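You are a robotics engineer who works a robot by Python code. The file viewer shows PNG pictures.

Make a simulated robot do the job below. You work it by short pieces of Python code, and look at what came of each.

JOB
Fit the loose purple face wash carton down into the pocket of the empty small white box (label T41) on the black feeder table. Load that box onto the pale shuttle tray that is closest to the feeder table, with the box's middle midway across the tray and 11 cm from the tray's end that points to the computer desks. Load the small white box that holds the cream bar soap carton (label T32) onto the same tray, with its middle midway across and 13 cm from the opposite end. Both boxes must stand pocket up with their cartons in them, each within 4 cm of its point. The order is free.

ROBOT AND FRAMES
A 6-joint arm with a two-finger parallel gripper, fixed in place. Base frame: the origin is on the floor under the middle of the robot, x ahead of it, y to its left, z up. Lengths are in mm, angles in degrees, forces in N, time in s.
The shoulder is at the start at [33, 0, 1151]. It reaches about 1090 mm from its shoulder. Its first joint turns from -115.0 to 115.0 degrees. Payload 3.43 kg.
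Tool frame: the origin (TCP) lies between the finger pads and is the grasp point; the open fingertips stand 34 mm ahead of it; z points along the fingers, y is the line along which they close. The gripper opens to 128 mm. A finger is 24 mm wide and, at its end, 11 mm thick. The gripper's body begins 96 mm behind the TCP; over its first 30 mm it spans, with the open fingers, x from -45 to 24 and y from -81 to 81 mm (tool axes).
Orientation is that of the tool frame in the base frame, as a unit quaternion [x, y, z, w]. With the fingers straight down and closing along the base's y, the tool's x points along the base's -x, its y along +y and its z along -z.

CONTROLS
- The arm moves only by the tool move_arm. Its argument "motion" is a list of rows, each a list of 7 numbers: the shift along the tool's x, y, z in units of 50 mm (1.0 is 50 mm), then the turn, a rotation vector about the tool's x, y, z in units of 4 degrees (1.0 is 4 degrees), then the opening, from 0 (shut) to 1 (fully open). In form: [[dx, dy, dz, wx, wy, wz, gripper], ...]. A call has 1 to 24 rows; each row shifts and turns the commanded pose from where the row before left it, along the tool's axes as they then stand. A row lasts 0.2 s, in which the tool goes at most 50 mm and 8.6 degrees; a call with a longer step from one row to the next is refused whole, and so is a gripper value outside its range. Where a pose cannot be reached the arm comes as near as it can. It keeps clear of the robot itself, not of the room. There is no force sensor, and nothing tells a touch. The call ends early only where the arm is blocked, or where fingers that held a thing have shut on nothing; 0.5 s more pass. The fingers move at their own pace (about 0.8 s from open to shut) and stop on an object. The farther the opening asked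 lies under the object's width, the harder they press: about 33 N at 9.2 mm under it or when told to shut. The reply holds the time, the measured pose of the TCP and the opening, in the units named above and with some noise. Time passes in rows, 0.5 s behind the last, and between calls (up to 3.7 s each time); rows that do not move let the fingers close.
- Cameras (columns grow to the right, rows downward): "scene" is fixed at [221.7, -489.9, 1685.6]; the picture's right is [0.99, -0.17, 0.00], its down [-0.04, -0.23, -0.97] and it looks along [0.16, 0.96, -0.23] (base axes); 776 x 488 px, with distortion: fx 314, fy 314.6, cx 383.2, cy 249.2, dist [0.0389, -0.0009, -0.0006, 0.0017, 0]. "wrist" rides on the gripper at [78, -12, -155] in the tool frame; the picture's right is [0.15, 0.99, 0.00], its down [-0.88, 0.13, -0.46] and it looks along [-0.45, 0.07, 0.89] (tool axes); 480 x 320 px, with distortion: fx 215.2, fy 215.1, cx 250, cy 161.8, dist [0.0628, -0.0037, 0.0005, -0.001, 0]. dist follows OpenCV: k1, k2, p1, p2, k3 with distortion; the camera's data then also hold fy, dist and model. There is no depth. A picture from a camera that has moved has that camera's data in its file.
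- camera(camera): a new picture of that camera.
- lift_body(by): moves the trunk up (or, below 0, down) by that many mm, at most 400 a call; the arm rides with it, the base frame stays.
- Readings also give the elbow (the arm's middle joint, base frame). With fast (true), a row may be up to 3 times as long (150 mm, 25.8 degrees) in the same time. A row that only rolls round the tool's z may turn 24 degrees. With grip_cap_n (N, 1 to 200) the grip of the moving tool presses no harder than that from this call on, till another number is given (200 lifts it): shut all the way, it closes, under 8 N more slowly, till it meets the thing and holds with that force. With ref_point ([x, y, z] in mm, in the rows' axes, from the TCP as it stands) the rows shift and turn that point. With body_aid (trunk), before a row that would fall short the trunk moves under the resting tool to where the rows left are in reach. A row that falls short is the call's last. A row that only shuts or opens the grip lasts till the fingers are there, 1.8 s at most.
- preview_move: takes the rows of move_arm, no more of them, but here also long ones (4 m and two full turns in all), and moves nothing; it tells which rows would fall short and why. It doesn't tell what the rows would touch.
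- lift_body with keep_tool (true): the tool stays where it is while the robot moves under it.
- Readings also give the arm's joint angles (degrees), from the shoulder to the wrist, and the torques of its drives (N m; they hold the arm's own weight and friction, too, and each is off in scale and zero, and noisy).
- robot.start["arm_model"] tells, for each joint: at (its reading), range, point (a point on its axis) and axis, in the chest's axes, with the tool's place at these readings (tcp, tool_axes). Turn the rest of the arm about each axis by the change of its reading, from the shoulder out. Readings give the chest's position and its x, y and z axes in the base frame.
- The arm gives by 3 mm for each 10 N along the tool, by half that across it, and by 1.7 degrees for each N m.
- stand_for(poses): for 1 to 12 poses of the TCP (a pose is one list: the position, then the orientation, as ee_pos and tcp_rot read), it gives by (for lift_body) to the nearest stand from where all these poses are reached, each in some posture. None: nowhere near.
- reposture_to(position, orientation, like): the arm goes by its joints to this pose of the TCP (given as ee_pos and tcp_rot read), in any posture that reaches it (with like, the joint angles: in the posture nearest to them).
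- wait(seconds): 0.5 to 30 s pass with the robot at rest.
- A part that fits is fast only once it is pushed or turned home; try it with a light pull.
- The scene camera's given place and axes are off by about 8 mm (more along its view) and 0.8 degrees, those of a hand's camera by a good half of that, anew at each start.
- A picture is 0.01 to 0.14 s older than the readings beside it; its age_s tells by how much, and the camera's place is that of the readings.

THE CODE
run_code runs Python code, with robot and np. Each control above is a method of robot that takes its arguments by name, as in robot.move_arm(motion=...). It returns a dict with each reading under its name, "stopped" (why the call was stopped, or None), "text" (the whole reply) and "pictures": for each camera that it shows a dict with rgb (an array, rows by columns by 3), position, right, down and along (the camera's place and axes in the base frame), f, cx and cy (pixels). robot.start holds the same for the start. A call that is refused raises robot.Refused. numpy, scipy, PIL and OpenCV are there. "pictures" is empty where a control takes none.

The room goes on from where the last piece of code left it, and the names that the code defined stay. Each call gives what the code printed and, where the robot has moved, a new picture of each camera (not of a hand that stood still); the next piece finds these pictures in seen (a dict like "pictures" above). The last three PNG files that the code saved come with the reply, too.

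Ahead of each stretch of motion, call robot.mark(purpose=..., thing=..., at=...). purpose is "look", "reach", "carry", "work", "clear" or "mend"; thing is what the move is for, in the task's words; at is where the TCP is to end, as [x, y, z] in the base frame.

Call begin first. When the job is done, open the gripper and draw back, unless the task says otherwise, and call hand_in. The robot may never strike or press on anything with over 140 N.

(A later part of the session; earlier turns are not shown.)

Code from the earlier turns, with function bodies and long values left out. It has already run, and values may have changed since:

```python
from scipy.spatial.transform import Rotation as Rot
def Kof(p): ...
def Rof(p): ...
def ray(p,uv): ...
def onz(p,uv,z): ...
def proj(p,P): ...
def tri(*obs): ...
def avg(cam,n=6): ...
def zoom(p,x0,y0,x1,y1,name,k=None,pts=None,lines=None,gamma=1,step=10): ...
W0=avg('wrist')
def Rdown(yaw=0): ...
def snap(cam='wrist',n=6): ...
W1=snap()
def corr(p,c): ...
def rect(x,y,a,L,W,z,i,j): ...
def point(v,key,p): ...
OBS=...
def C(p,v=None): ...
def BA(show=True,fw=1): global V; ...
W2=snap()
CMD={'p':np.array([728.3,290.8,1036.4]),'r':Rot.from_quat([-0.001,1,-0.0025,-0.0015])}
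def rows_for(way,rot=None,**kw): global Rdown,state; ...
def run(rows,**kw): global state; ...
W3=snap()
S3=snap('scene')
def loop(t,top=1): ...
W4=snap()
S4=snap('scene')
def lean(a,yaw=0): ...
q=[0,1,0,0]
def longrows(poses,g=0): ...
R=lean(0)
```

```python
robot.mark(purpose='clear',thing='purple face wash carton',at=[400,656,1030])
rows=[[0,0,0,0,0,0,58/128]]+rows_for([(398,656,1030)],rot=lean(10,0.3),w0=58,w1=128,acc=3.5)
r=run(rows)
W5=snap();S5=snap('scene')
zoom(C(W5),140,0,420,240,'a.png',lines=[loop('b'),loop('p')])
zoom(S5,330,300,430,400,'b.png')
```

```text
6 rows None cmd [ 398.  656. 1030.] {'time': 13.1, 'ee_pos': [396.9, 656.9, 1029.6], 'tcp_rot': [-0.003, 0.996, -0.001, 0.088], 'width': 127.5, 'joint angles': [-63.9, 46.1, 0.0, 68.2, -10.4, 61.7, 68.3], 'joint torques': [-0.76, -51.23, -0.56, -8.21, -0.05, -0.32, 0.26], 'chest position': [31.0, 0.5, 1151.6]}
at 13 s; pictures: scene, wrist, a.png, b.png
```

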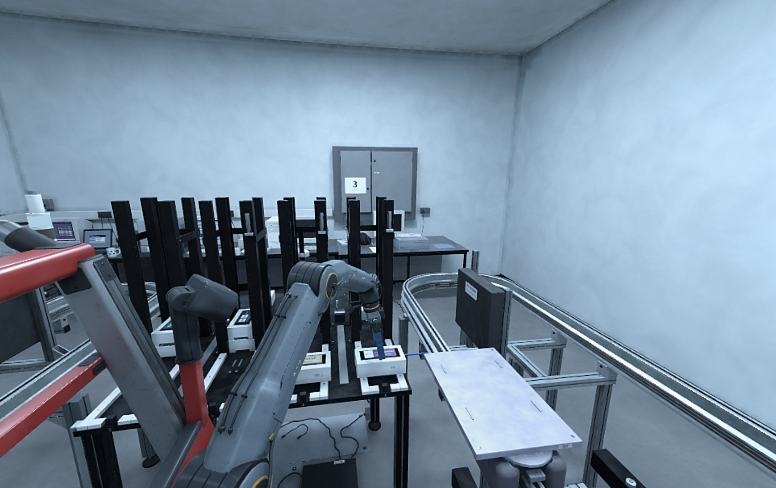

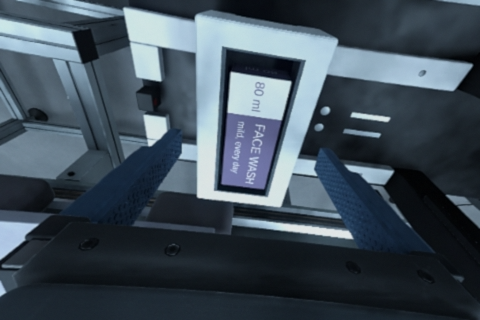

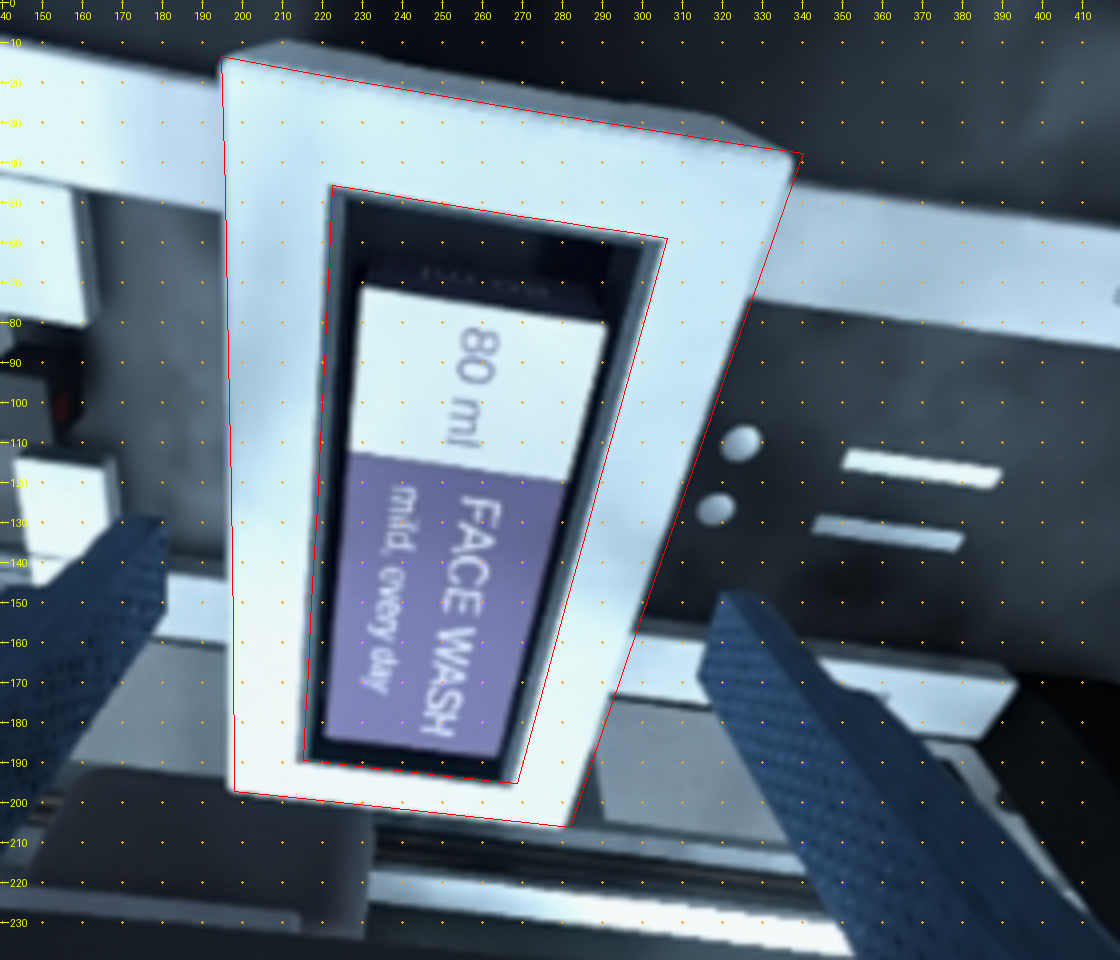

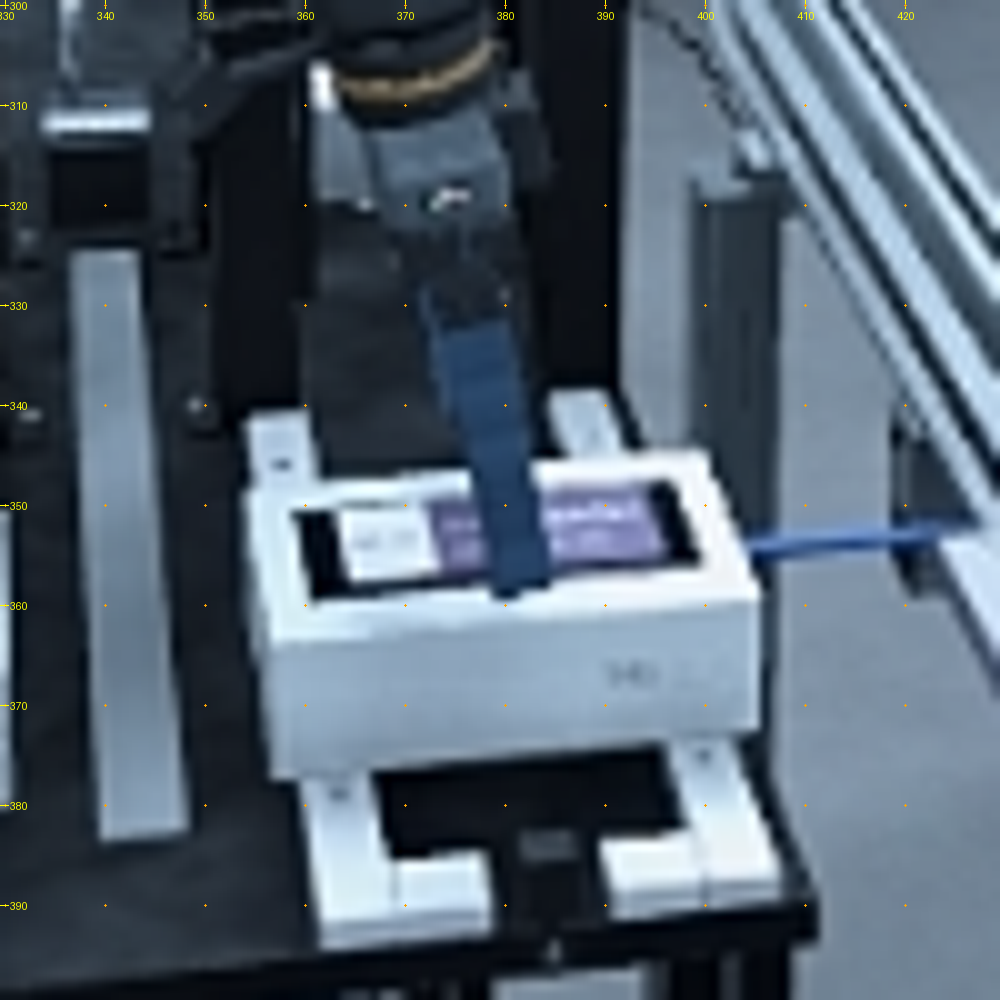

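```python
OBS.append((W5,{('p',-1,-1):(222,46),('p',-1,1):(305.8,59),('p',1,1):(268.5,195.6),('p',1,-1):(213.8,189.8),('b',-1,1,1):(339,38),('b',-1,-1,1):(194.6,13.7),('b',1,1,1):(281.5,206.6),('b',1,-1,1):(196.5,197.5),('b',-1,-1,0):(210,9),('b',-1,1,0):(319,28)}))
BA()
for z in [970,973,976,979]:
    P=np.array([onz(C(W5),uv,z) for uv in [(229.8,70.7),(291.3,80.3),(263.8,188.8),(220.5,183.8)]])
    print(z,P.mean(0),np.linalg.norm(P-np.roll(P,1,0),axis=1))
R=lean(18,0.3)
print(robot.preview_move(motion=longrows([((401.5,656,966),R),((401.5,656,1080),R),((726,515,1080),R),((726,515,1030),R)],1))['text'])
rows=rows_for([(401.8,656,966)],rot=R,w1=128,acc=10)+[[0,0,0,0,0,0,0]]
t=robot.preview_move(motion=rows)['text'];print(t)
if 'every row' in t:
    robot.mark(purpose='reach',thing='small white box T41',at=[402,656,966])
    r=run(rows,grip_cap_n=30)
    W6=snap();S6=snap('scene')
    zoom(C(W6),100,0,420,250,'a.png',lines=[loop('b'),loop('p')])
    zoom(S6,330,300,430,400,'b.png')
```

```text
rms 0.19 []
rms 0.28 []
rms 0.38 [(('b', -1, -1, 1), array([1.1, 0.2])), (('f', -1, 1, 0), array([-1.3,  0.6]))]
rms 0.38 []
rms 0.4 []
rms 0.27 []
rms 0.44 []
rms 0.3 []
rms 0.54 [(('b', 1, -1, 1), array([ 1.4, -0. ])), (('b', -1, -1, 0), array([-0.9,  0.1])), (('b', -1, 1, 0), array([1.3, 0.2]))]
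w0=-0.4±0.3, w1=-5.0±0.4, w2=1.6±0.7, w3=-0.1±0.1, w4=-0.1±0.1, w5=-0.6±0.1, s0=3.5±2.8, s1=2.3±3.0, s2=18.5±2.2, s3=0.0±0.1, s4=-0.1±0.1, s5=0.3±0.1, cx=730.8±0.5, cy=291.4±0.3, ca=0.1±0.2, cL=126.6±0.7, cW=50.9±0.4, cH=32.6±1.0, tz=979.7±1.2, tx=729.9±1.2, ty=390.0±1.4, ta=-0.1±0.2, tL=301.3±2.0, tW=469.0±2.3, bx=405.5±0.5, by=656.0±0.3, ba=0.3±0.1, bL=193.6±0.6, bW=108.6±0.5, bz=975.1±0.8, bH=61.7±1.0, pL=159.2±0.6, pW=67.6±0.4, ft=10.3±1.2, dx=112.7±1.3, dy=655.1±2.2, da=-0.1±0.6, s1_z=913.9±3.9, s2_z=913.9±4.1, s3_z=915.0±2.4, m1_z=979.6±1.5, m2_z=978.3±1.6, m3_z=979.0±1.6, m5_z=980.1±2.2, m6_z=979.8±2.3, m8_z=985.1±7.2, h_z=984.1±11.7
970 [411.8 656.1 970. ] [134.5  54.3 134.3  54.6]
973 [410.  655.8 973. ] [132.4  53.5 132.3  53.8]
976 [408.1 655.6 976. ] [130.4  52.7 130.2  53. ]
979 [406.3 655.4 979. ] [128.3  51.8 128.2  52.1]
every row is in reach
every row is in reach
6 rows None cmd [401.8 656.  966. ] {'time': 15.6, 'ee_pos': [402.8, 656.0, 964.9], 'tcp_rot': [-0.001, 0.988, -0.001, 0.157], 'width': 109.7, 'joint angles': [-66.0, 48.7, 0.0, 74.1, -21.2, 51.6, 78.3], 'joint torques': [-0.53, -52.14, -0.91, -8.26, 0.27, 0.07, -0.02], 'chest position': [30.9, 0.5, 1151.6]}
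at 16 s; pictures: scene, wrist, a.png, b.png
```

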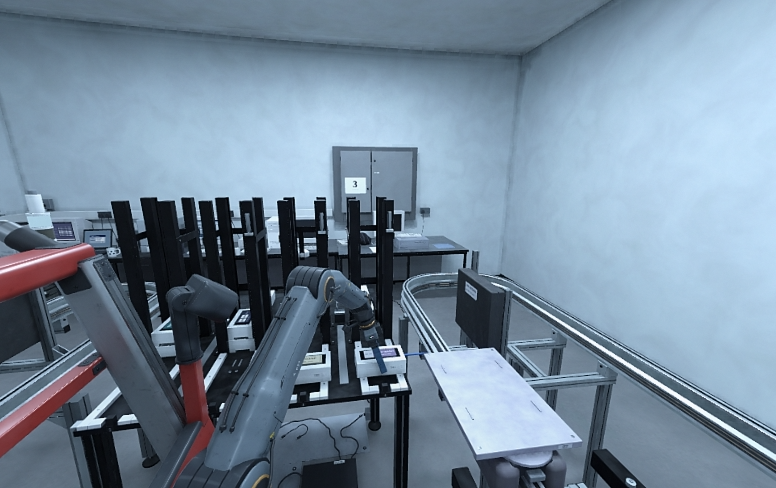

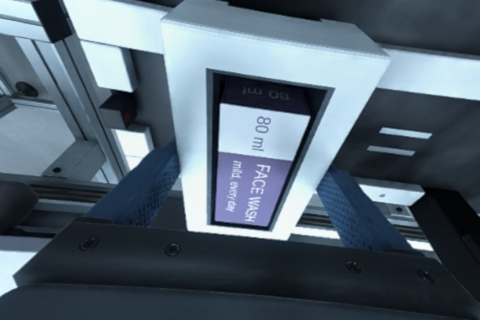

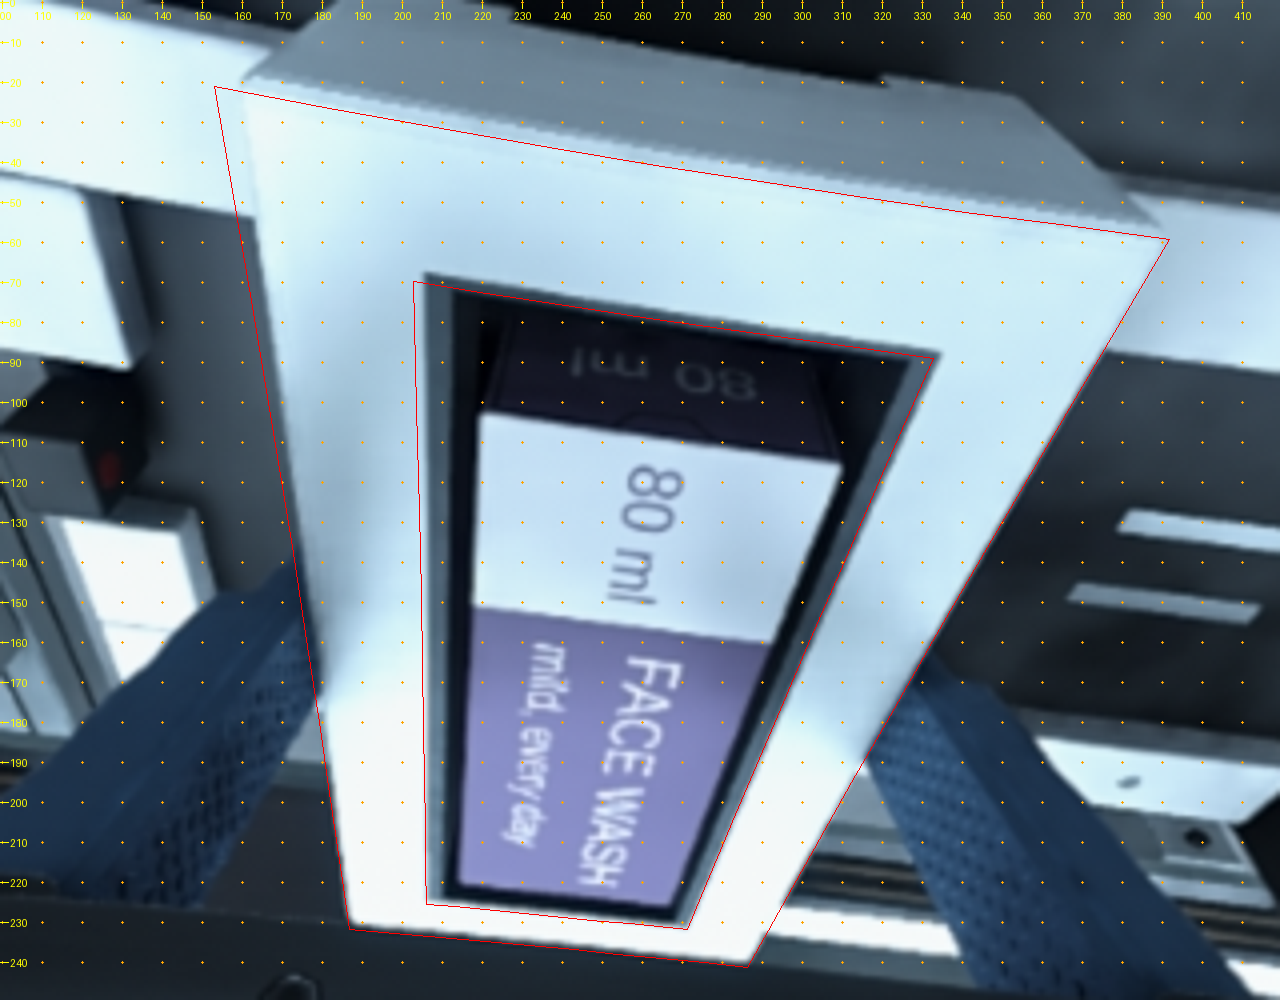

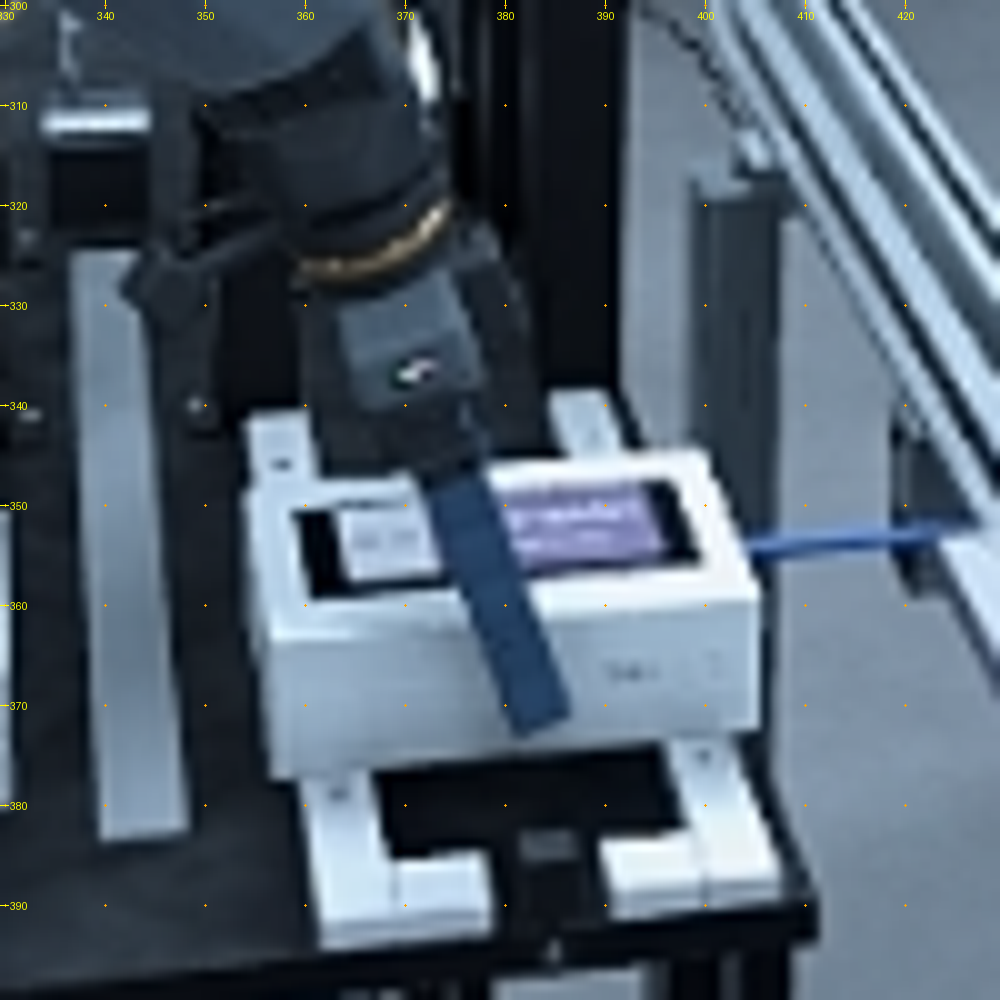

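```python
R=lean(18,0)
rows=rows_for([(402,656,1082),(727,514.5,1082),(727,514.5,1046)],rot=R,w1=0,blend=[45,30],vmax=36,acc=10)
t=robot.preview_move(motion=rows)['text'];print(len(rows),t)
if 'every row' in t:
    robot.mark(purpose='carry',thing='small white box T41',at=[727,514.5,1031])
    r=run(rows)
    W7=snap();S7=snap('scene')
    zoom(C(W7),0,0,480,260,'a.png',lines=[loop('t')],k=3,step=20)
    zoom(C(S7),410,280,540,400,'b.png',lines=[loop('t'),[rect(730,514.5,0,194,110,979.7,i,j) for i,j in [(-1,-1),(1,-1),(1,1),(-1,1),(-1,-1)]]])
```

```text
17 every row is in reach
17 rows None cmd [ 727.   514.5 1046. ] {'time': 19.5, 'ee_pos': [726.2, 514.4, 1044.6], 'tcp_rot': [-0.002, 0.988, -0.001, 0.157], 'width': 109.7, 'joint angles': [-39.8, 59.6, 0.0, 42.0, -12.7, 65.0, 43.6], 'joint torques': [-0.73, -62.28, -0.89, -10.06, -0.6, -0.76, 0.28], 'chest position': [31.1, 0.6, 1151.6]}
at 19 s; pictures: scene, wrist, a.png, b.png
```

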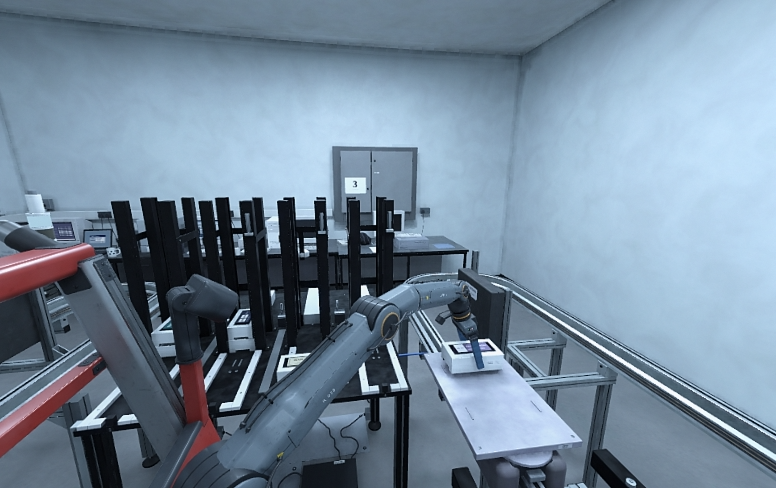

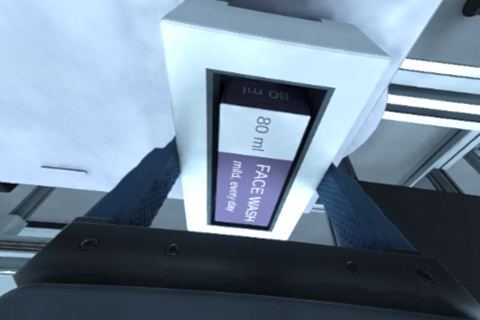

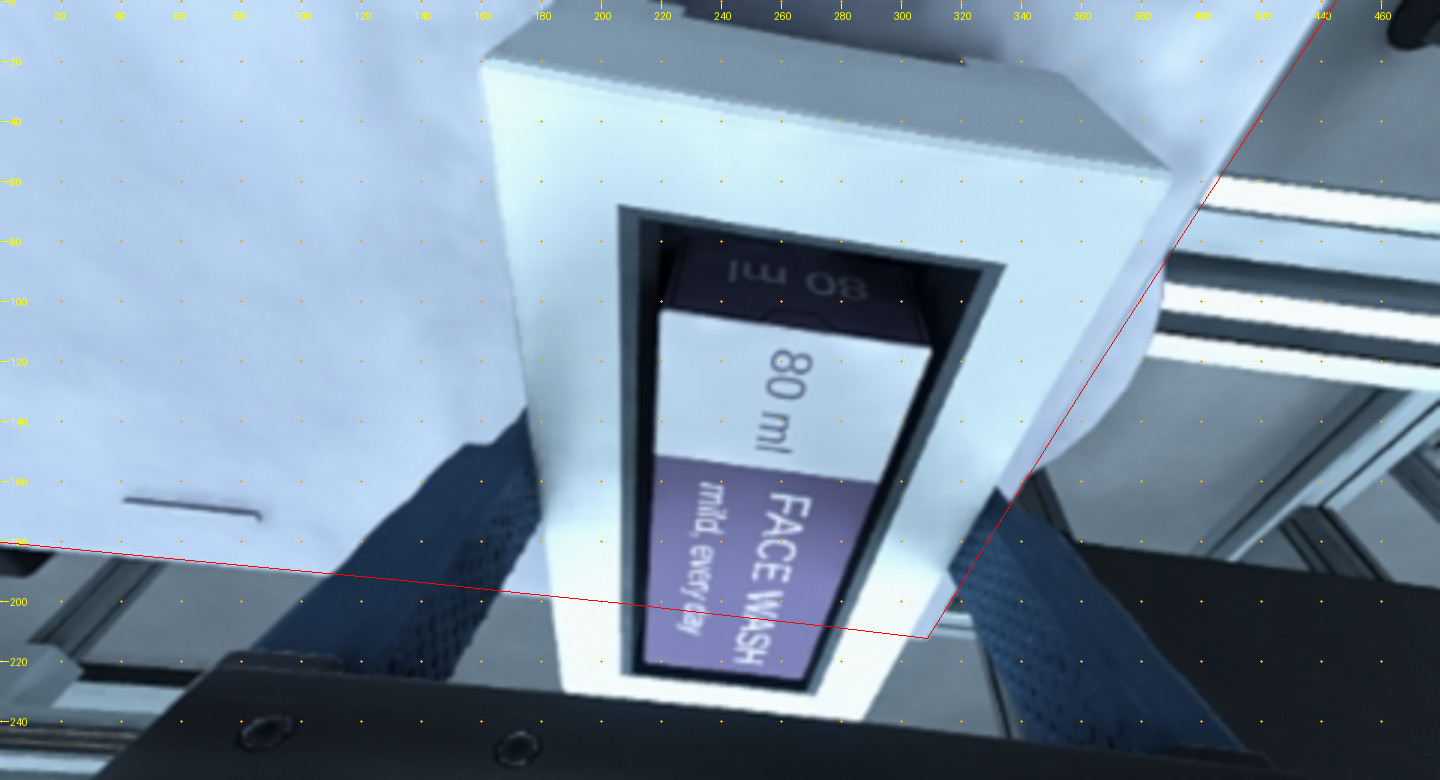

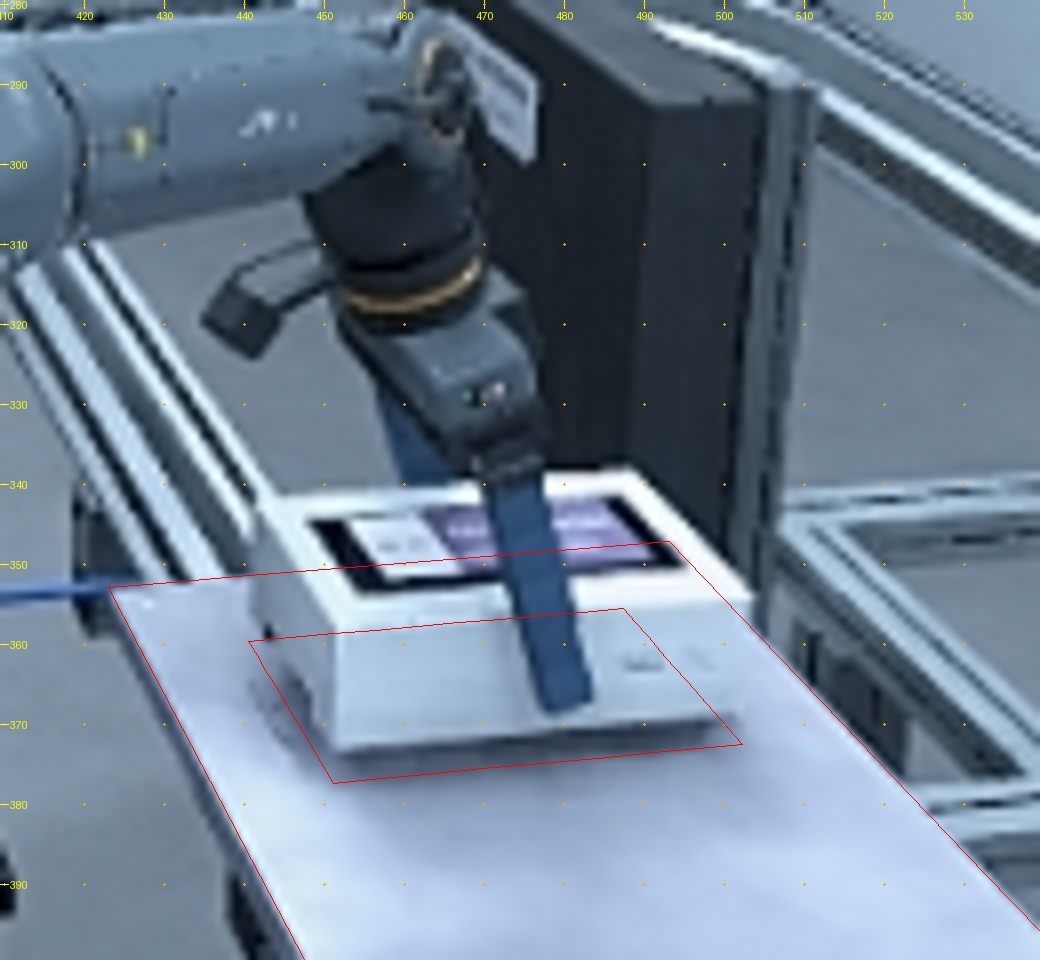

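```python
print({m:point(V,('m',m),None) for m in ['m1','m2','m3','m5','m6','m8']})
zoom(W2,225,0,315,40,'a.png')
zoom(W1,425,50,480,90,'b.png')
for p,uv in [(W2,(238,9)),(W2,(238,15)),(W2,(300,19.5)),(W2,(299,25.5)),(W2,(217.5,219.3)),(W2,(256.8,223.4)),(W1,(440,65)),(W1,(437.5,69.5)),(W1,(394,219.7)),(W1,(367,216.5)),(W7,(41,166)),(W7,(86,170.5))]:
    print(uv,onz(C(p),uv,981))
for uv in [(403,58),(438,2),(392,77)]: print('end',onz(C(W7),uv,979.7))
zt=W7['tcp'][2]+975-964.9
P=np.array([onz(C(W7),uv,zt) for uv in [(205.3,67.5),(335,87.8),(271.5,231.3),(206.2,224.5)]]);print(P,P.mean(0))
P=np.array([onz(C(W7),uv,zt) for uv in [(159.5,20),(390.5,57),(286.5,240),(187,230.5)]]);print(P,P.mean(0))
```

```text
{'m1': array([622.5, 266.7, 979.6]), 'm2': array([622.4, 316.4, 978.3]), 'm3': array([623. , 486.7, 979. ]), 'm5': array([837.5, 265.7, 980.1]), 'm6': array([837.5, 315.2, 979.8]), 'm8': array([833.7, 531. , 985.1])}
(238, 9) [621.9 266.2 981. ]
(238, 15) [625.6 266.7 981. ]
(300, 19.5) [621.7 315.5 981. ]
(299, 25.5) [625.6 315.8 981. ]
(217.5, 219.3) [836.6 265.8 981. ]
(256.8, 223.4) [836.4 314.9 981. ]
(440, 65) [620.5 485.7 981. ]
(437.5, 69.5) [625.  485.6 981. ]
(394, 219.7) [836.7 535.  981. ]
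(367, 216.5) [836.9 492.  981. ]
(41, 166) [839.3 266.6 981. ]
(86, 170.5) [838.8 316.8 981. ]
end [653.3 622.  979.7]
end [619.1 621.4 979.7]
end [668.  622.9 979.7]
[[ 651.   481.2 1054.7]
 [ 651.1  549.2 1054.7]
 [ 811.3  549.1 1054.7]
 [ 811.3  480.9 1054.7]] [ 731.2  515.1 1054.7]
[[ 634.2  461.9 1054.7]
 [ 633.6  567.8 1054.7]
 [ 826.7  569.1 1054.7]
 [ 828.1  460.6 1054.7]] [ 730.6  514.8 1054.7]
at 19 s; pictures: a.png, b.png
```

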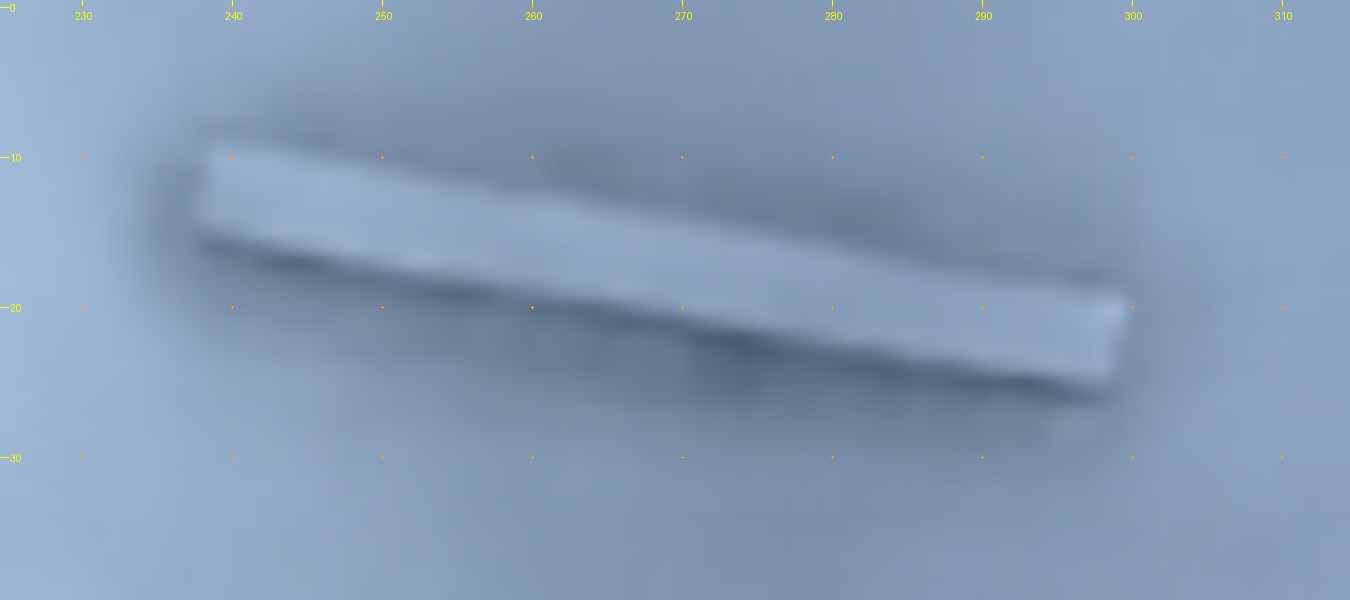

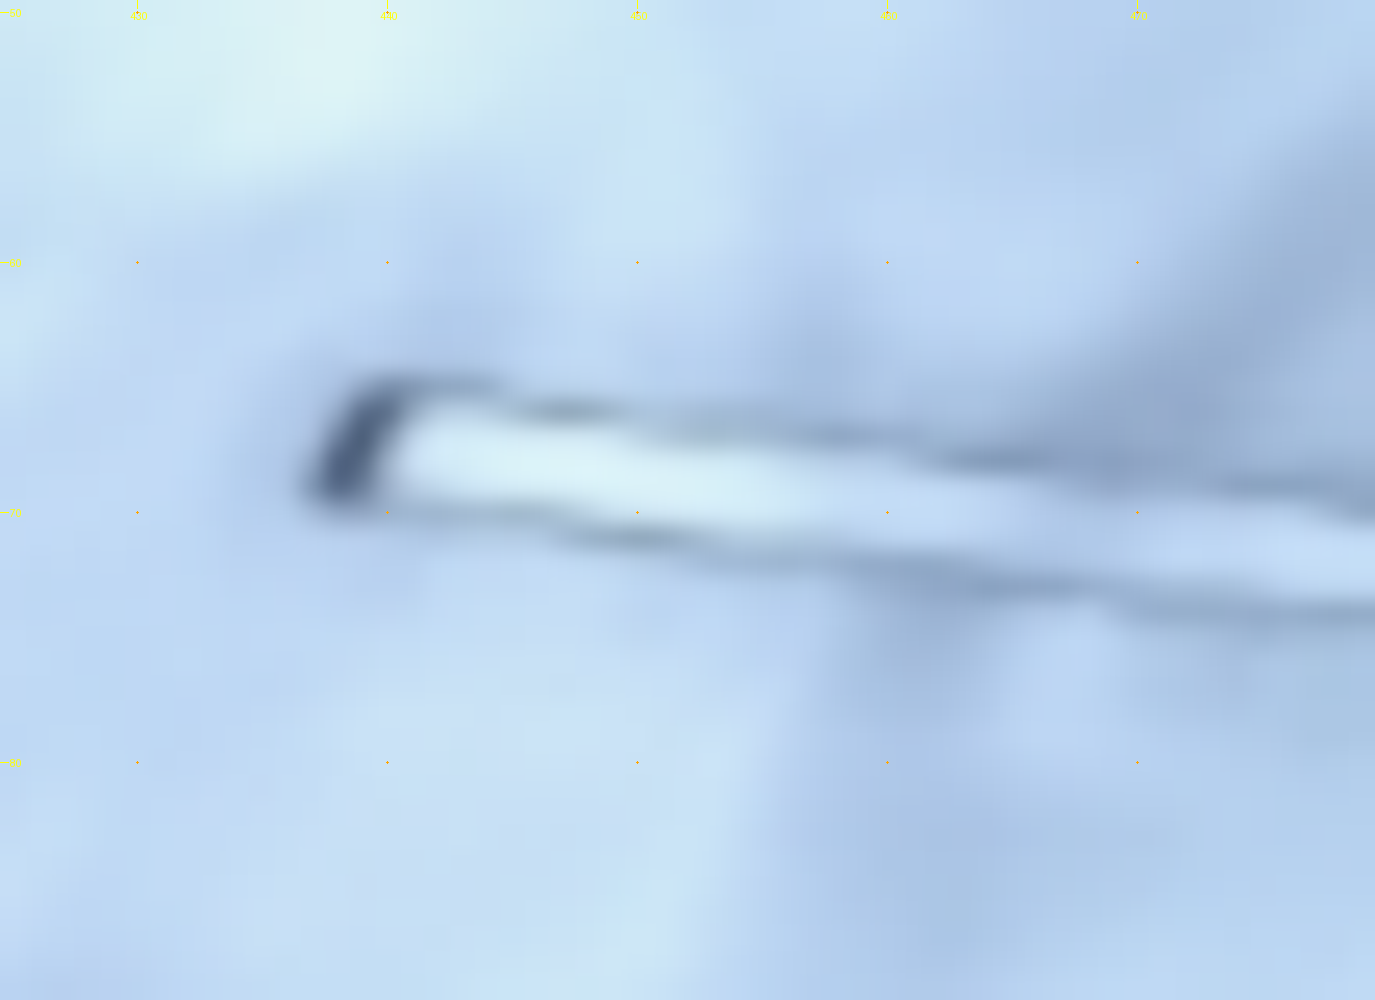

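```python
robot.mark(purpose='carry',thing='small white box T41',at=[726.5,513,1030.5])
r=run(rows_for([(726.8,513.2,1030.7)],rot=R,w1=0,acc=5))
W8=snap();S8=snap('scene')
zoom(C(S8),410,280,540,400,'b.png',lines=[loop('t'),[rect(730.5,513,0,194,110,979.7,i,j) for i,j in [(-1,-1),(1,-1),(1,1),(-1,1),(-1,-1)]]])
for a in [0,-5,-10,-13,-16,-20]:
    Q=lean(a);x=113-13*np.tan(np.radians(a))
    print(a,'in',robot.preview_move(motion=longrows([((700,513,1105),R),((400,655,1060),Q),((x+60,655,1035),Q),((x,655,1020),Q),((x,655,965),Q)],1))['text'][:130])
    print(a,'out',robot.preview_move(motion=longrows([((700,513,1105),R),((500,400,1070),Q),((617+x,285,1055),Q),((617+x,285,1030),Q),((617+x-20,285,1100),lean(a+10))],1))['text'][:130])
zoom(S7,130,260,430,488,'a.png',gamma=.7,step=20)
```

```text
4 rows None cmd [ 726.8  513.2 1030.7] {'time': 20.5, 'ee_pos': [727.6, 514.5, 1031.0], 'tcp_rot': [-0.002, 0.987, -0.001, 0.159], 'width': 109.7, 'joint angles': [-39.8, 59.9, 0.0, 43.4, -13.0, 63.2, 44.1], 'joint torques': [-1.28, -58.57, -0.87, -8.37, -0.3, -0.6, 0.22], 'chest position': [30.9, 0.5, 1151.6]}
0 in would fall short: row 4, 5 (row 4: the arm would meet the robot's body; short by 51.0 mm and 0.0 degrees; the last pose is in reac
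0 out every row is in reach
-5 in would fall short: row 4, 5 (row 4: the arm would meet the robot's body; short by 25.0 mm and 0.0 degrees; another posture of the a
-5 out every row is in reach
-10 in every row is in reach
-10 out every row is in reach
-13 in every row is in reach
-13 out every row is in reach
-16 in every row is in reach
-16 out every row is in reach
-20 in every row is in reach
-20 out would fall short: row 3 (row 3: joint 5 at its end (1 is at the shoulder); short by 6.0 mm and 0.0 degrees; another posture of the
at 20 s; pictures: scene, wrist, b.png, a.png
```

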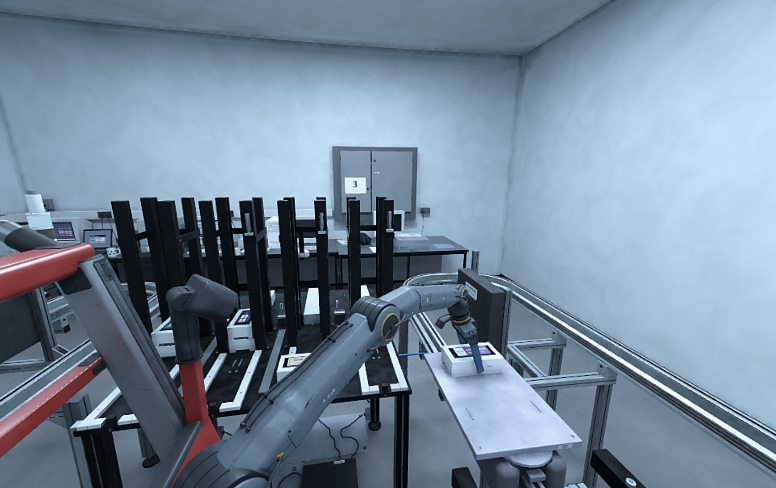

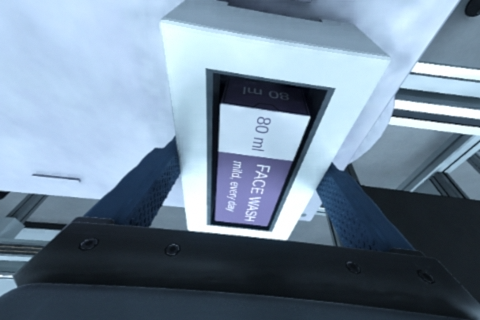

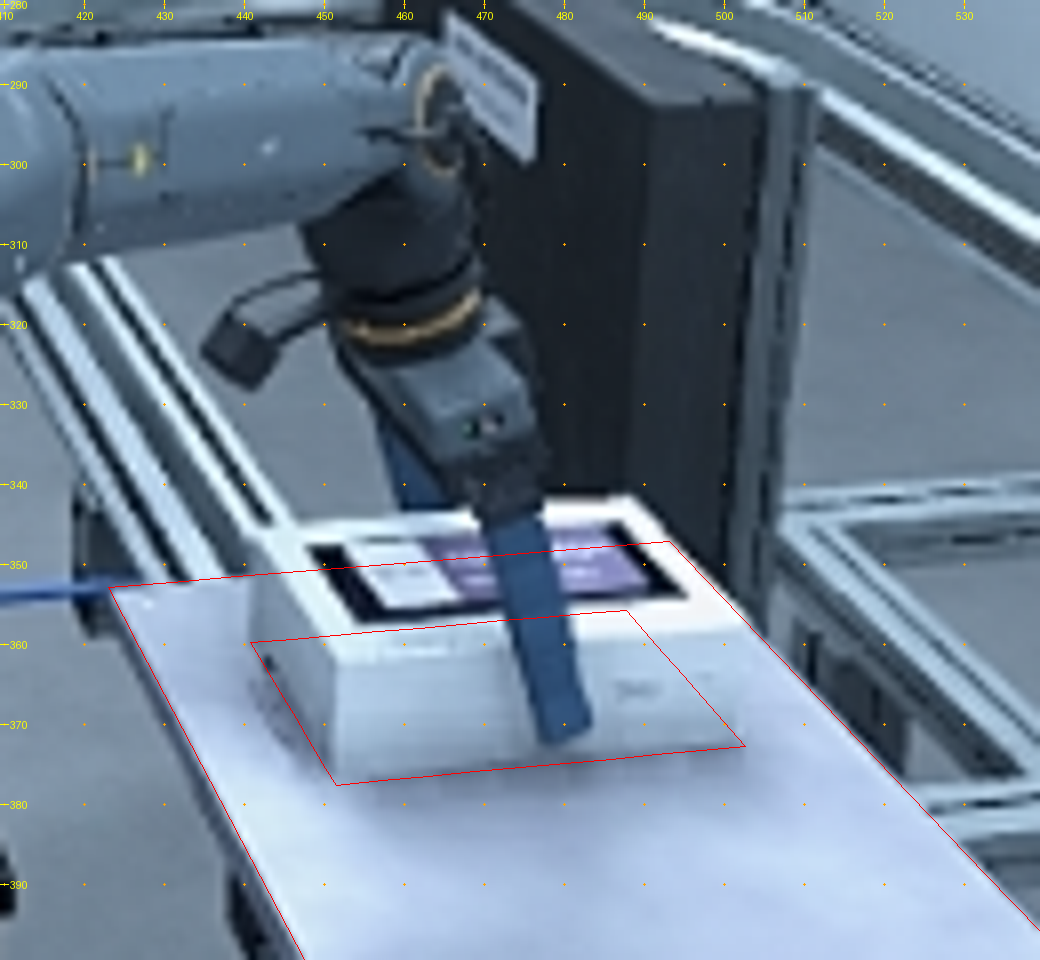

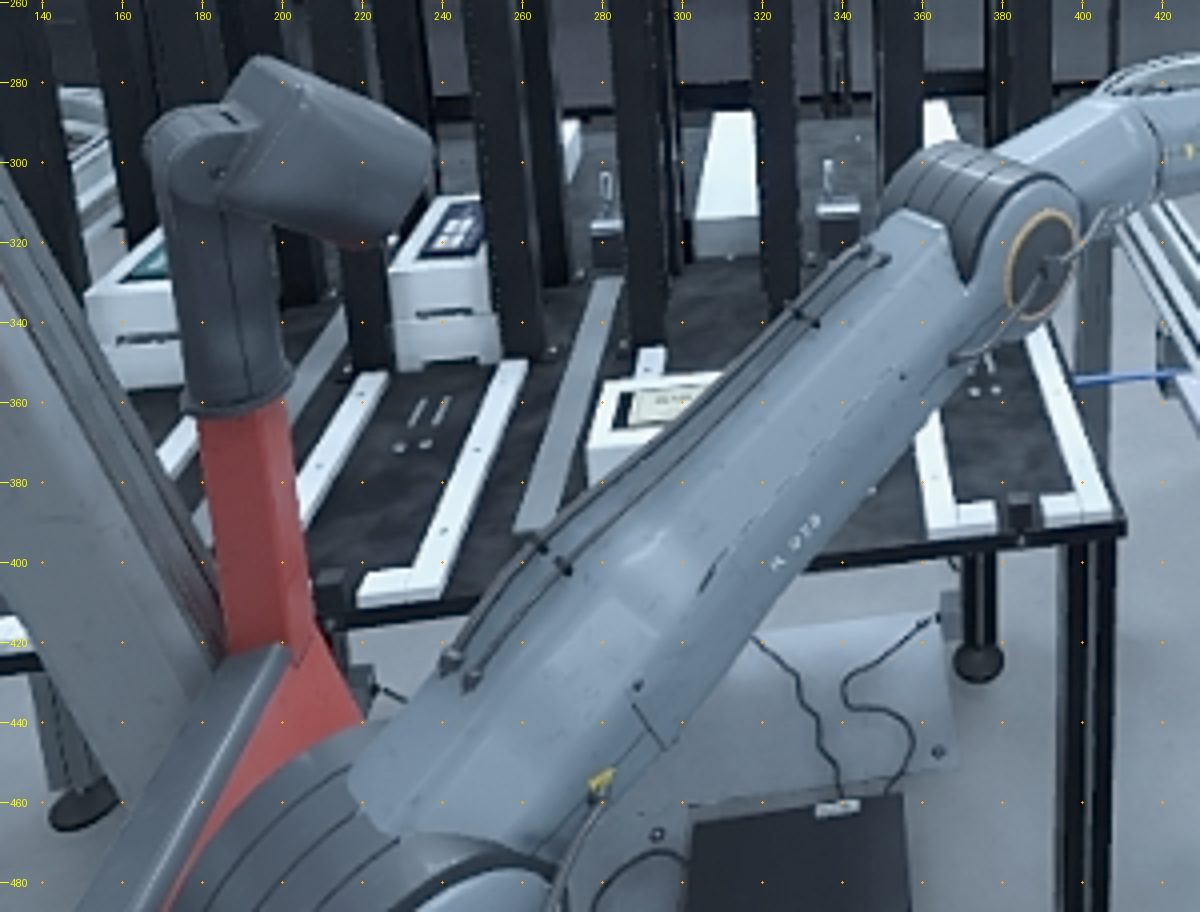

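```python
Q=lean(-14)
print(robot.preview_move(motion=longrows([((700,514,1110),lean(16)),((190,650,1090),Q),((126,655,1035),Q),((116,655,965),Q),((120,655,1030),Q),((400,480,1075),Q),((733,285,1065),Q),((733,285,1030),Q)],1))['text'])
robot.mark(purpose='clear',thing='small white box T41',at=[700,514,1110])
r=run([[0,0,0,0,0,0,1]]+rows_for([(700,514,1110)],rot=lean(16),w1=128))
W9=snap();S9=snap('scene')
rows=rows_for([(190,650,1095),(126,655,1035)],rot=Q,w1=128,blend=70,vmax=46)
t=robot.preview_move(motion=rows)['text'];print(len(rows),t)
if r['stopped'] is None and 'every row' in t:
    robot.mark(purpose='reach',thing='small white box T32',at=[116,655,965])
    r=run(rows)
    W10=snap();S10=snap('scene')
    zoom(C(W10),100,0,420,250,'a.png',lines=[loop('d'),loop('e')])
    zoom(C(W9),0,0,480,260,'b.png',lines=[loop('t')],k=3,step=20)
```

```text
every row is in reach
6 rows None cmd [ 700.  514. 1110.] {'time': 22.3, 'ee_pos': [701.0, 514.2, 1110.3], 'tcp_rot': [-0.002, 0.99, 0.0, 0.141], 'width': 127.6, 'joint angles': [-40.6, 54.6, 0.0, 42.2, -11.0, 71.0, 42.8], 'joint torques': [-0.88, -55.53, -1.3, -8.8, -0.14, -0.43, 0.27], 'chest position': [31.0, 0.5, 1151.6]}
17 every row is in reach
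17 rows None cmd [ 126.  655. 1035.] {'time': 26.2, 'ee_pos': [125.2, 654.5, 1034.4], 'tcp_rot': [0.001, 0.993, -0.001, -0.122], 'width': 127.6, 'joint angles': [-76.8, 38.0, 0.0, 82.7, 15.2, 63.4, 69.5], 'joint torques': [-1.04, -47.16, -0.66, -8.02, 0.6, -0.26, 0.23], 'chest position': [30.9, 0.4, 1151.6]}
at 26 s; pictures: scene, wrist, a.png, b.png
```

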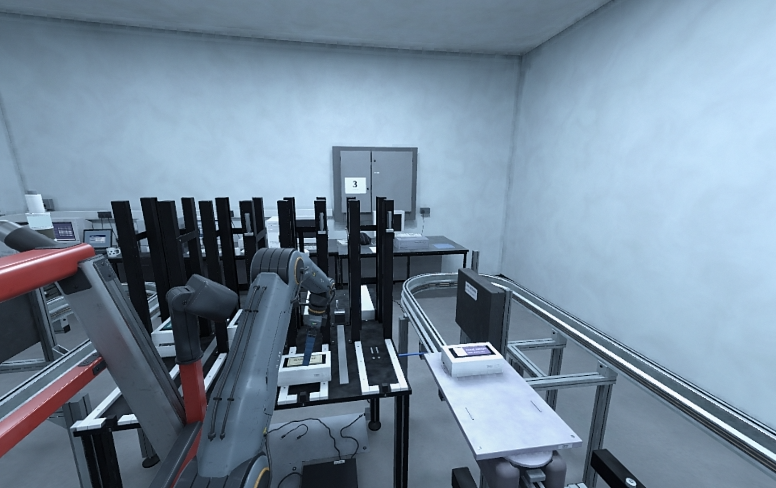

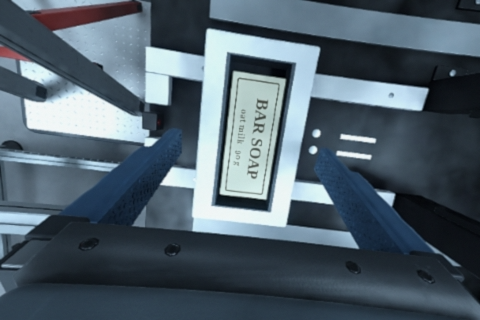

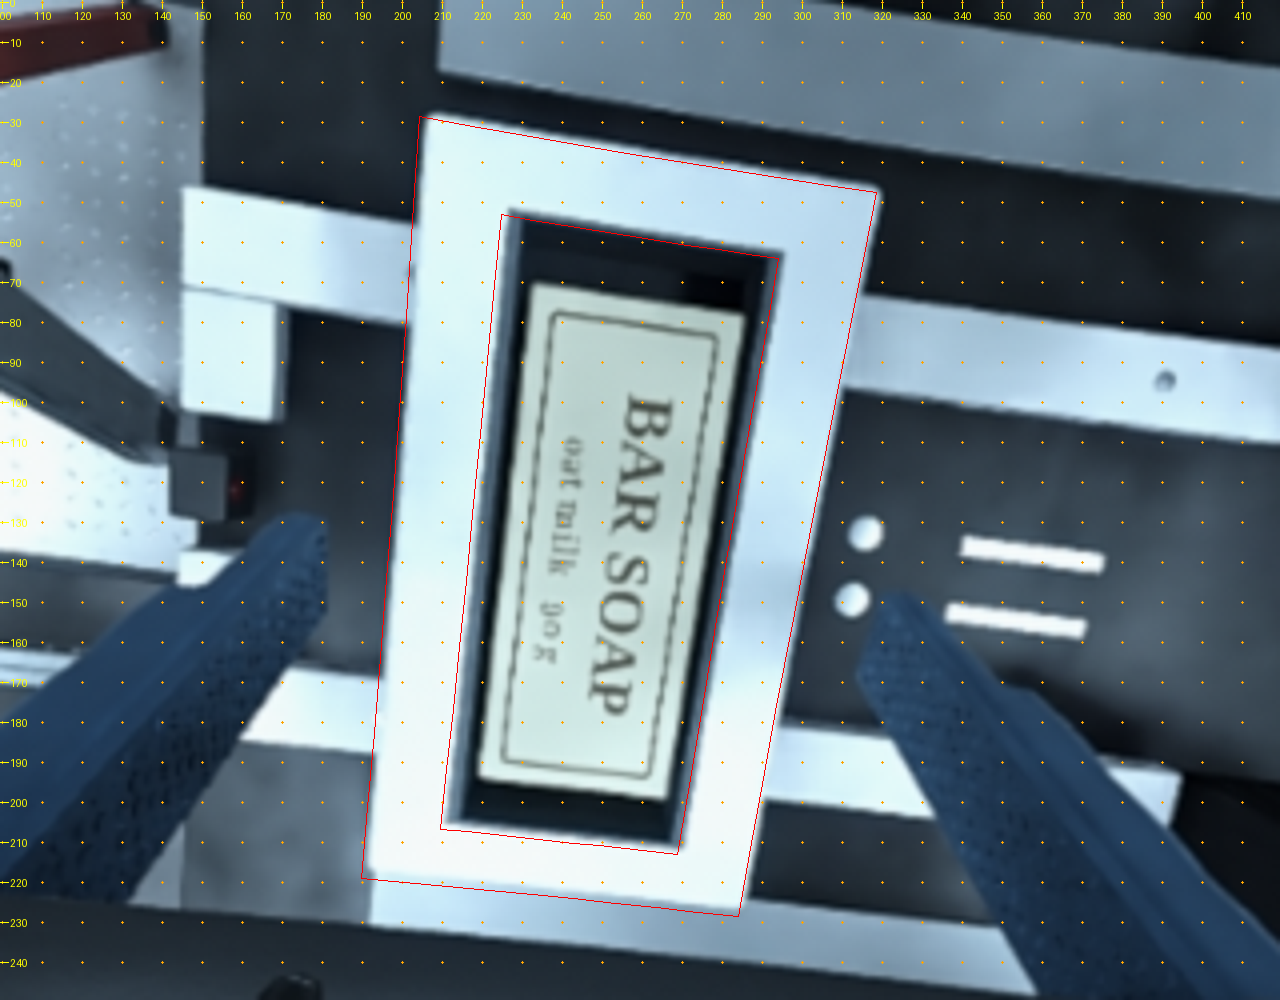

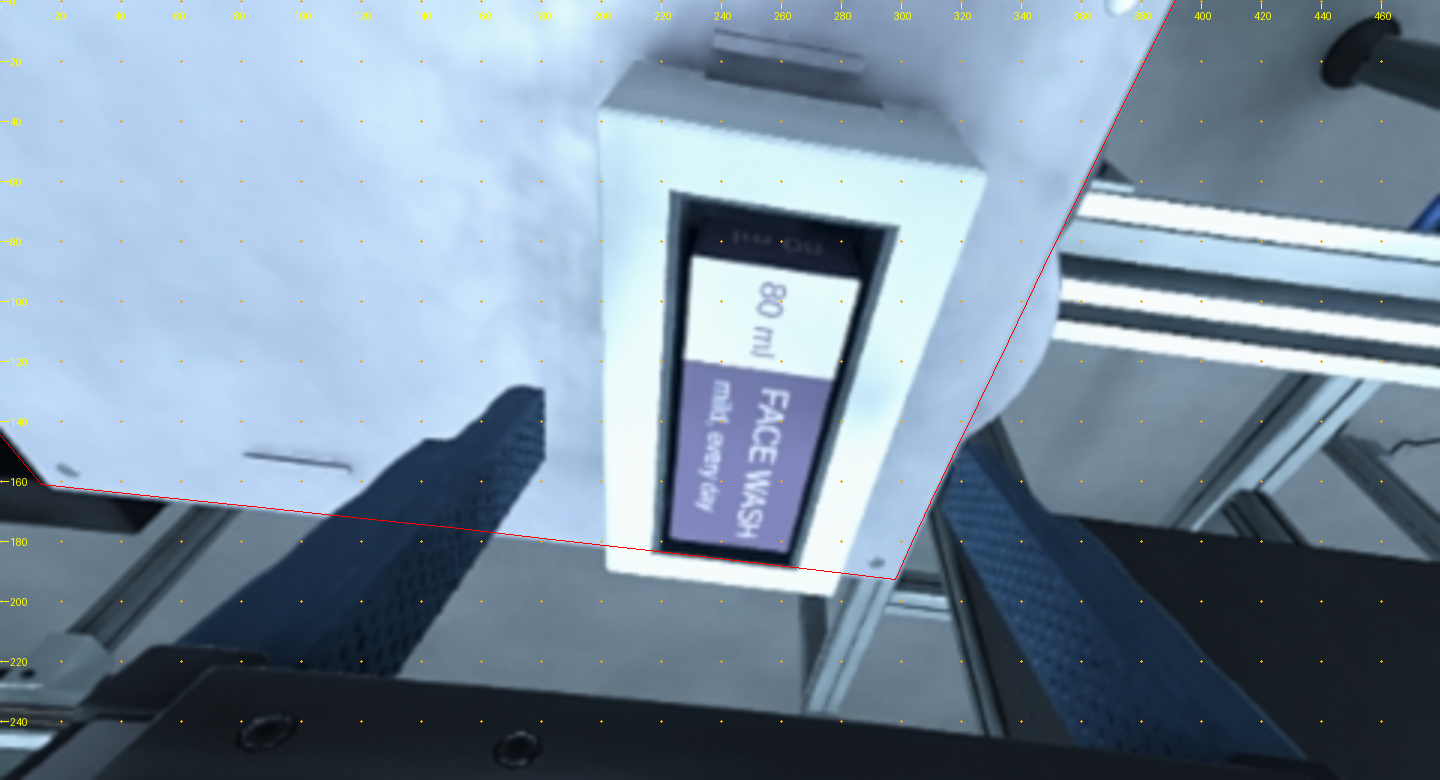

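```python
P=np.array([onz(C(W10),uv,975) for uv in [(226.3,51.5),(295.6,62.5),(269.8,211.3),(210.8,205.2)]]);print(P,P.mean(0))
c=P.mean(0)
rows=rows_for([(c[0]+3.5,c[1],966)],rot=Q,w1=128,acc=10)+[[0,0,0,0,0,0,0]]
t=robot.preview_move(motion=rows)['text'];print(t)
if 'every row' in t:
    robot.mark(purpose='reach',thing='small white box T32',at=[float(c[0]+3.5),float(c[1]),966])
    r=run(rows,grip_cap_n=30)
    W11=snap();S11=snap('scene',12)
    zoom(C(W11),100,0,420,250,'a.png',lines=[loop('d'),loop('e')])
    zoom(S11,260,310,360,410,'b.png')
```

```text
[[ 31.3 622.6 975. ]
 [ 31.4 690.1 975. ]
 [190.1 689.5 975. ]
 [190.3 622.2 975. ]] [110.8 656.1 975. ]
every row is in reach
6 rows None cmd [114.3 656.1 966. ] {'time': 29.5, 'ee_pos': [114.0, 655.9, 965.3], 'tcp_rot': [0.0, 0.993, -0.002, -0.122], 'width': 110.0, 'joint angles': [-77.8, 42.5, 0.0, 85.2, 16.4, 56.6, 68.2], 'joint torques': [-0.94, -49.8, -0.61, -8.29, 0.55, -0.16, 0.28], 'chest position': [30.9, 0.5, 1151.6]}
at 29 s; pictures: scene, wrist, a.png, b.png
```

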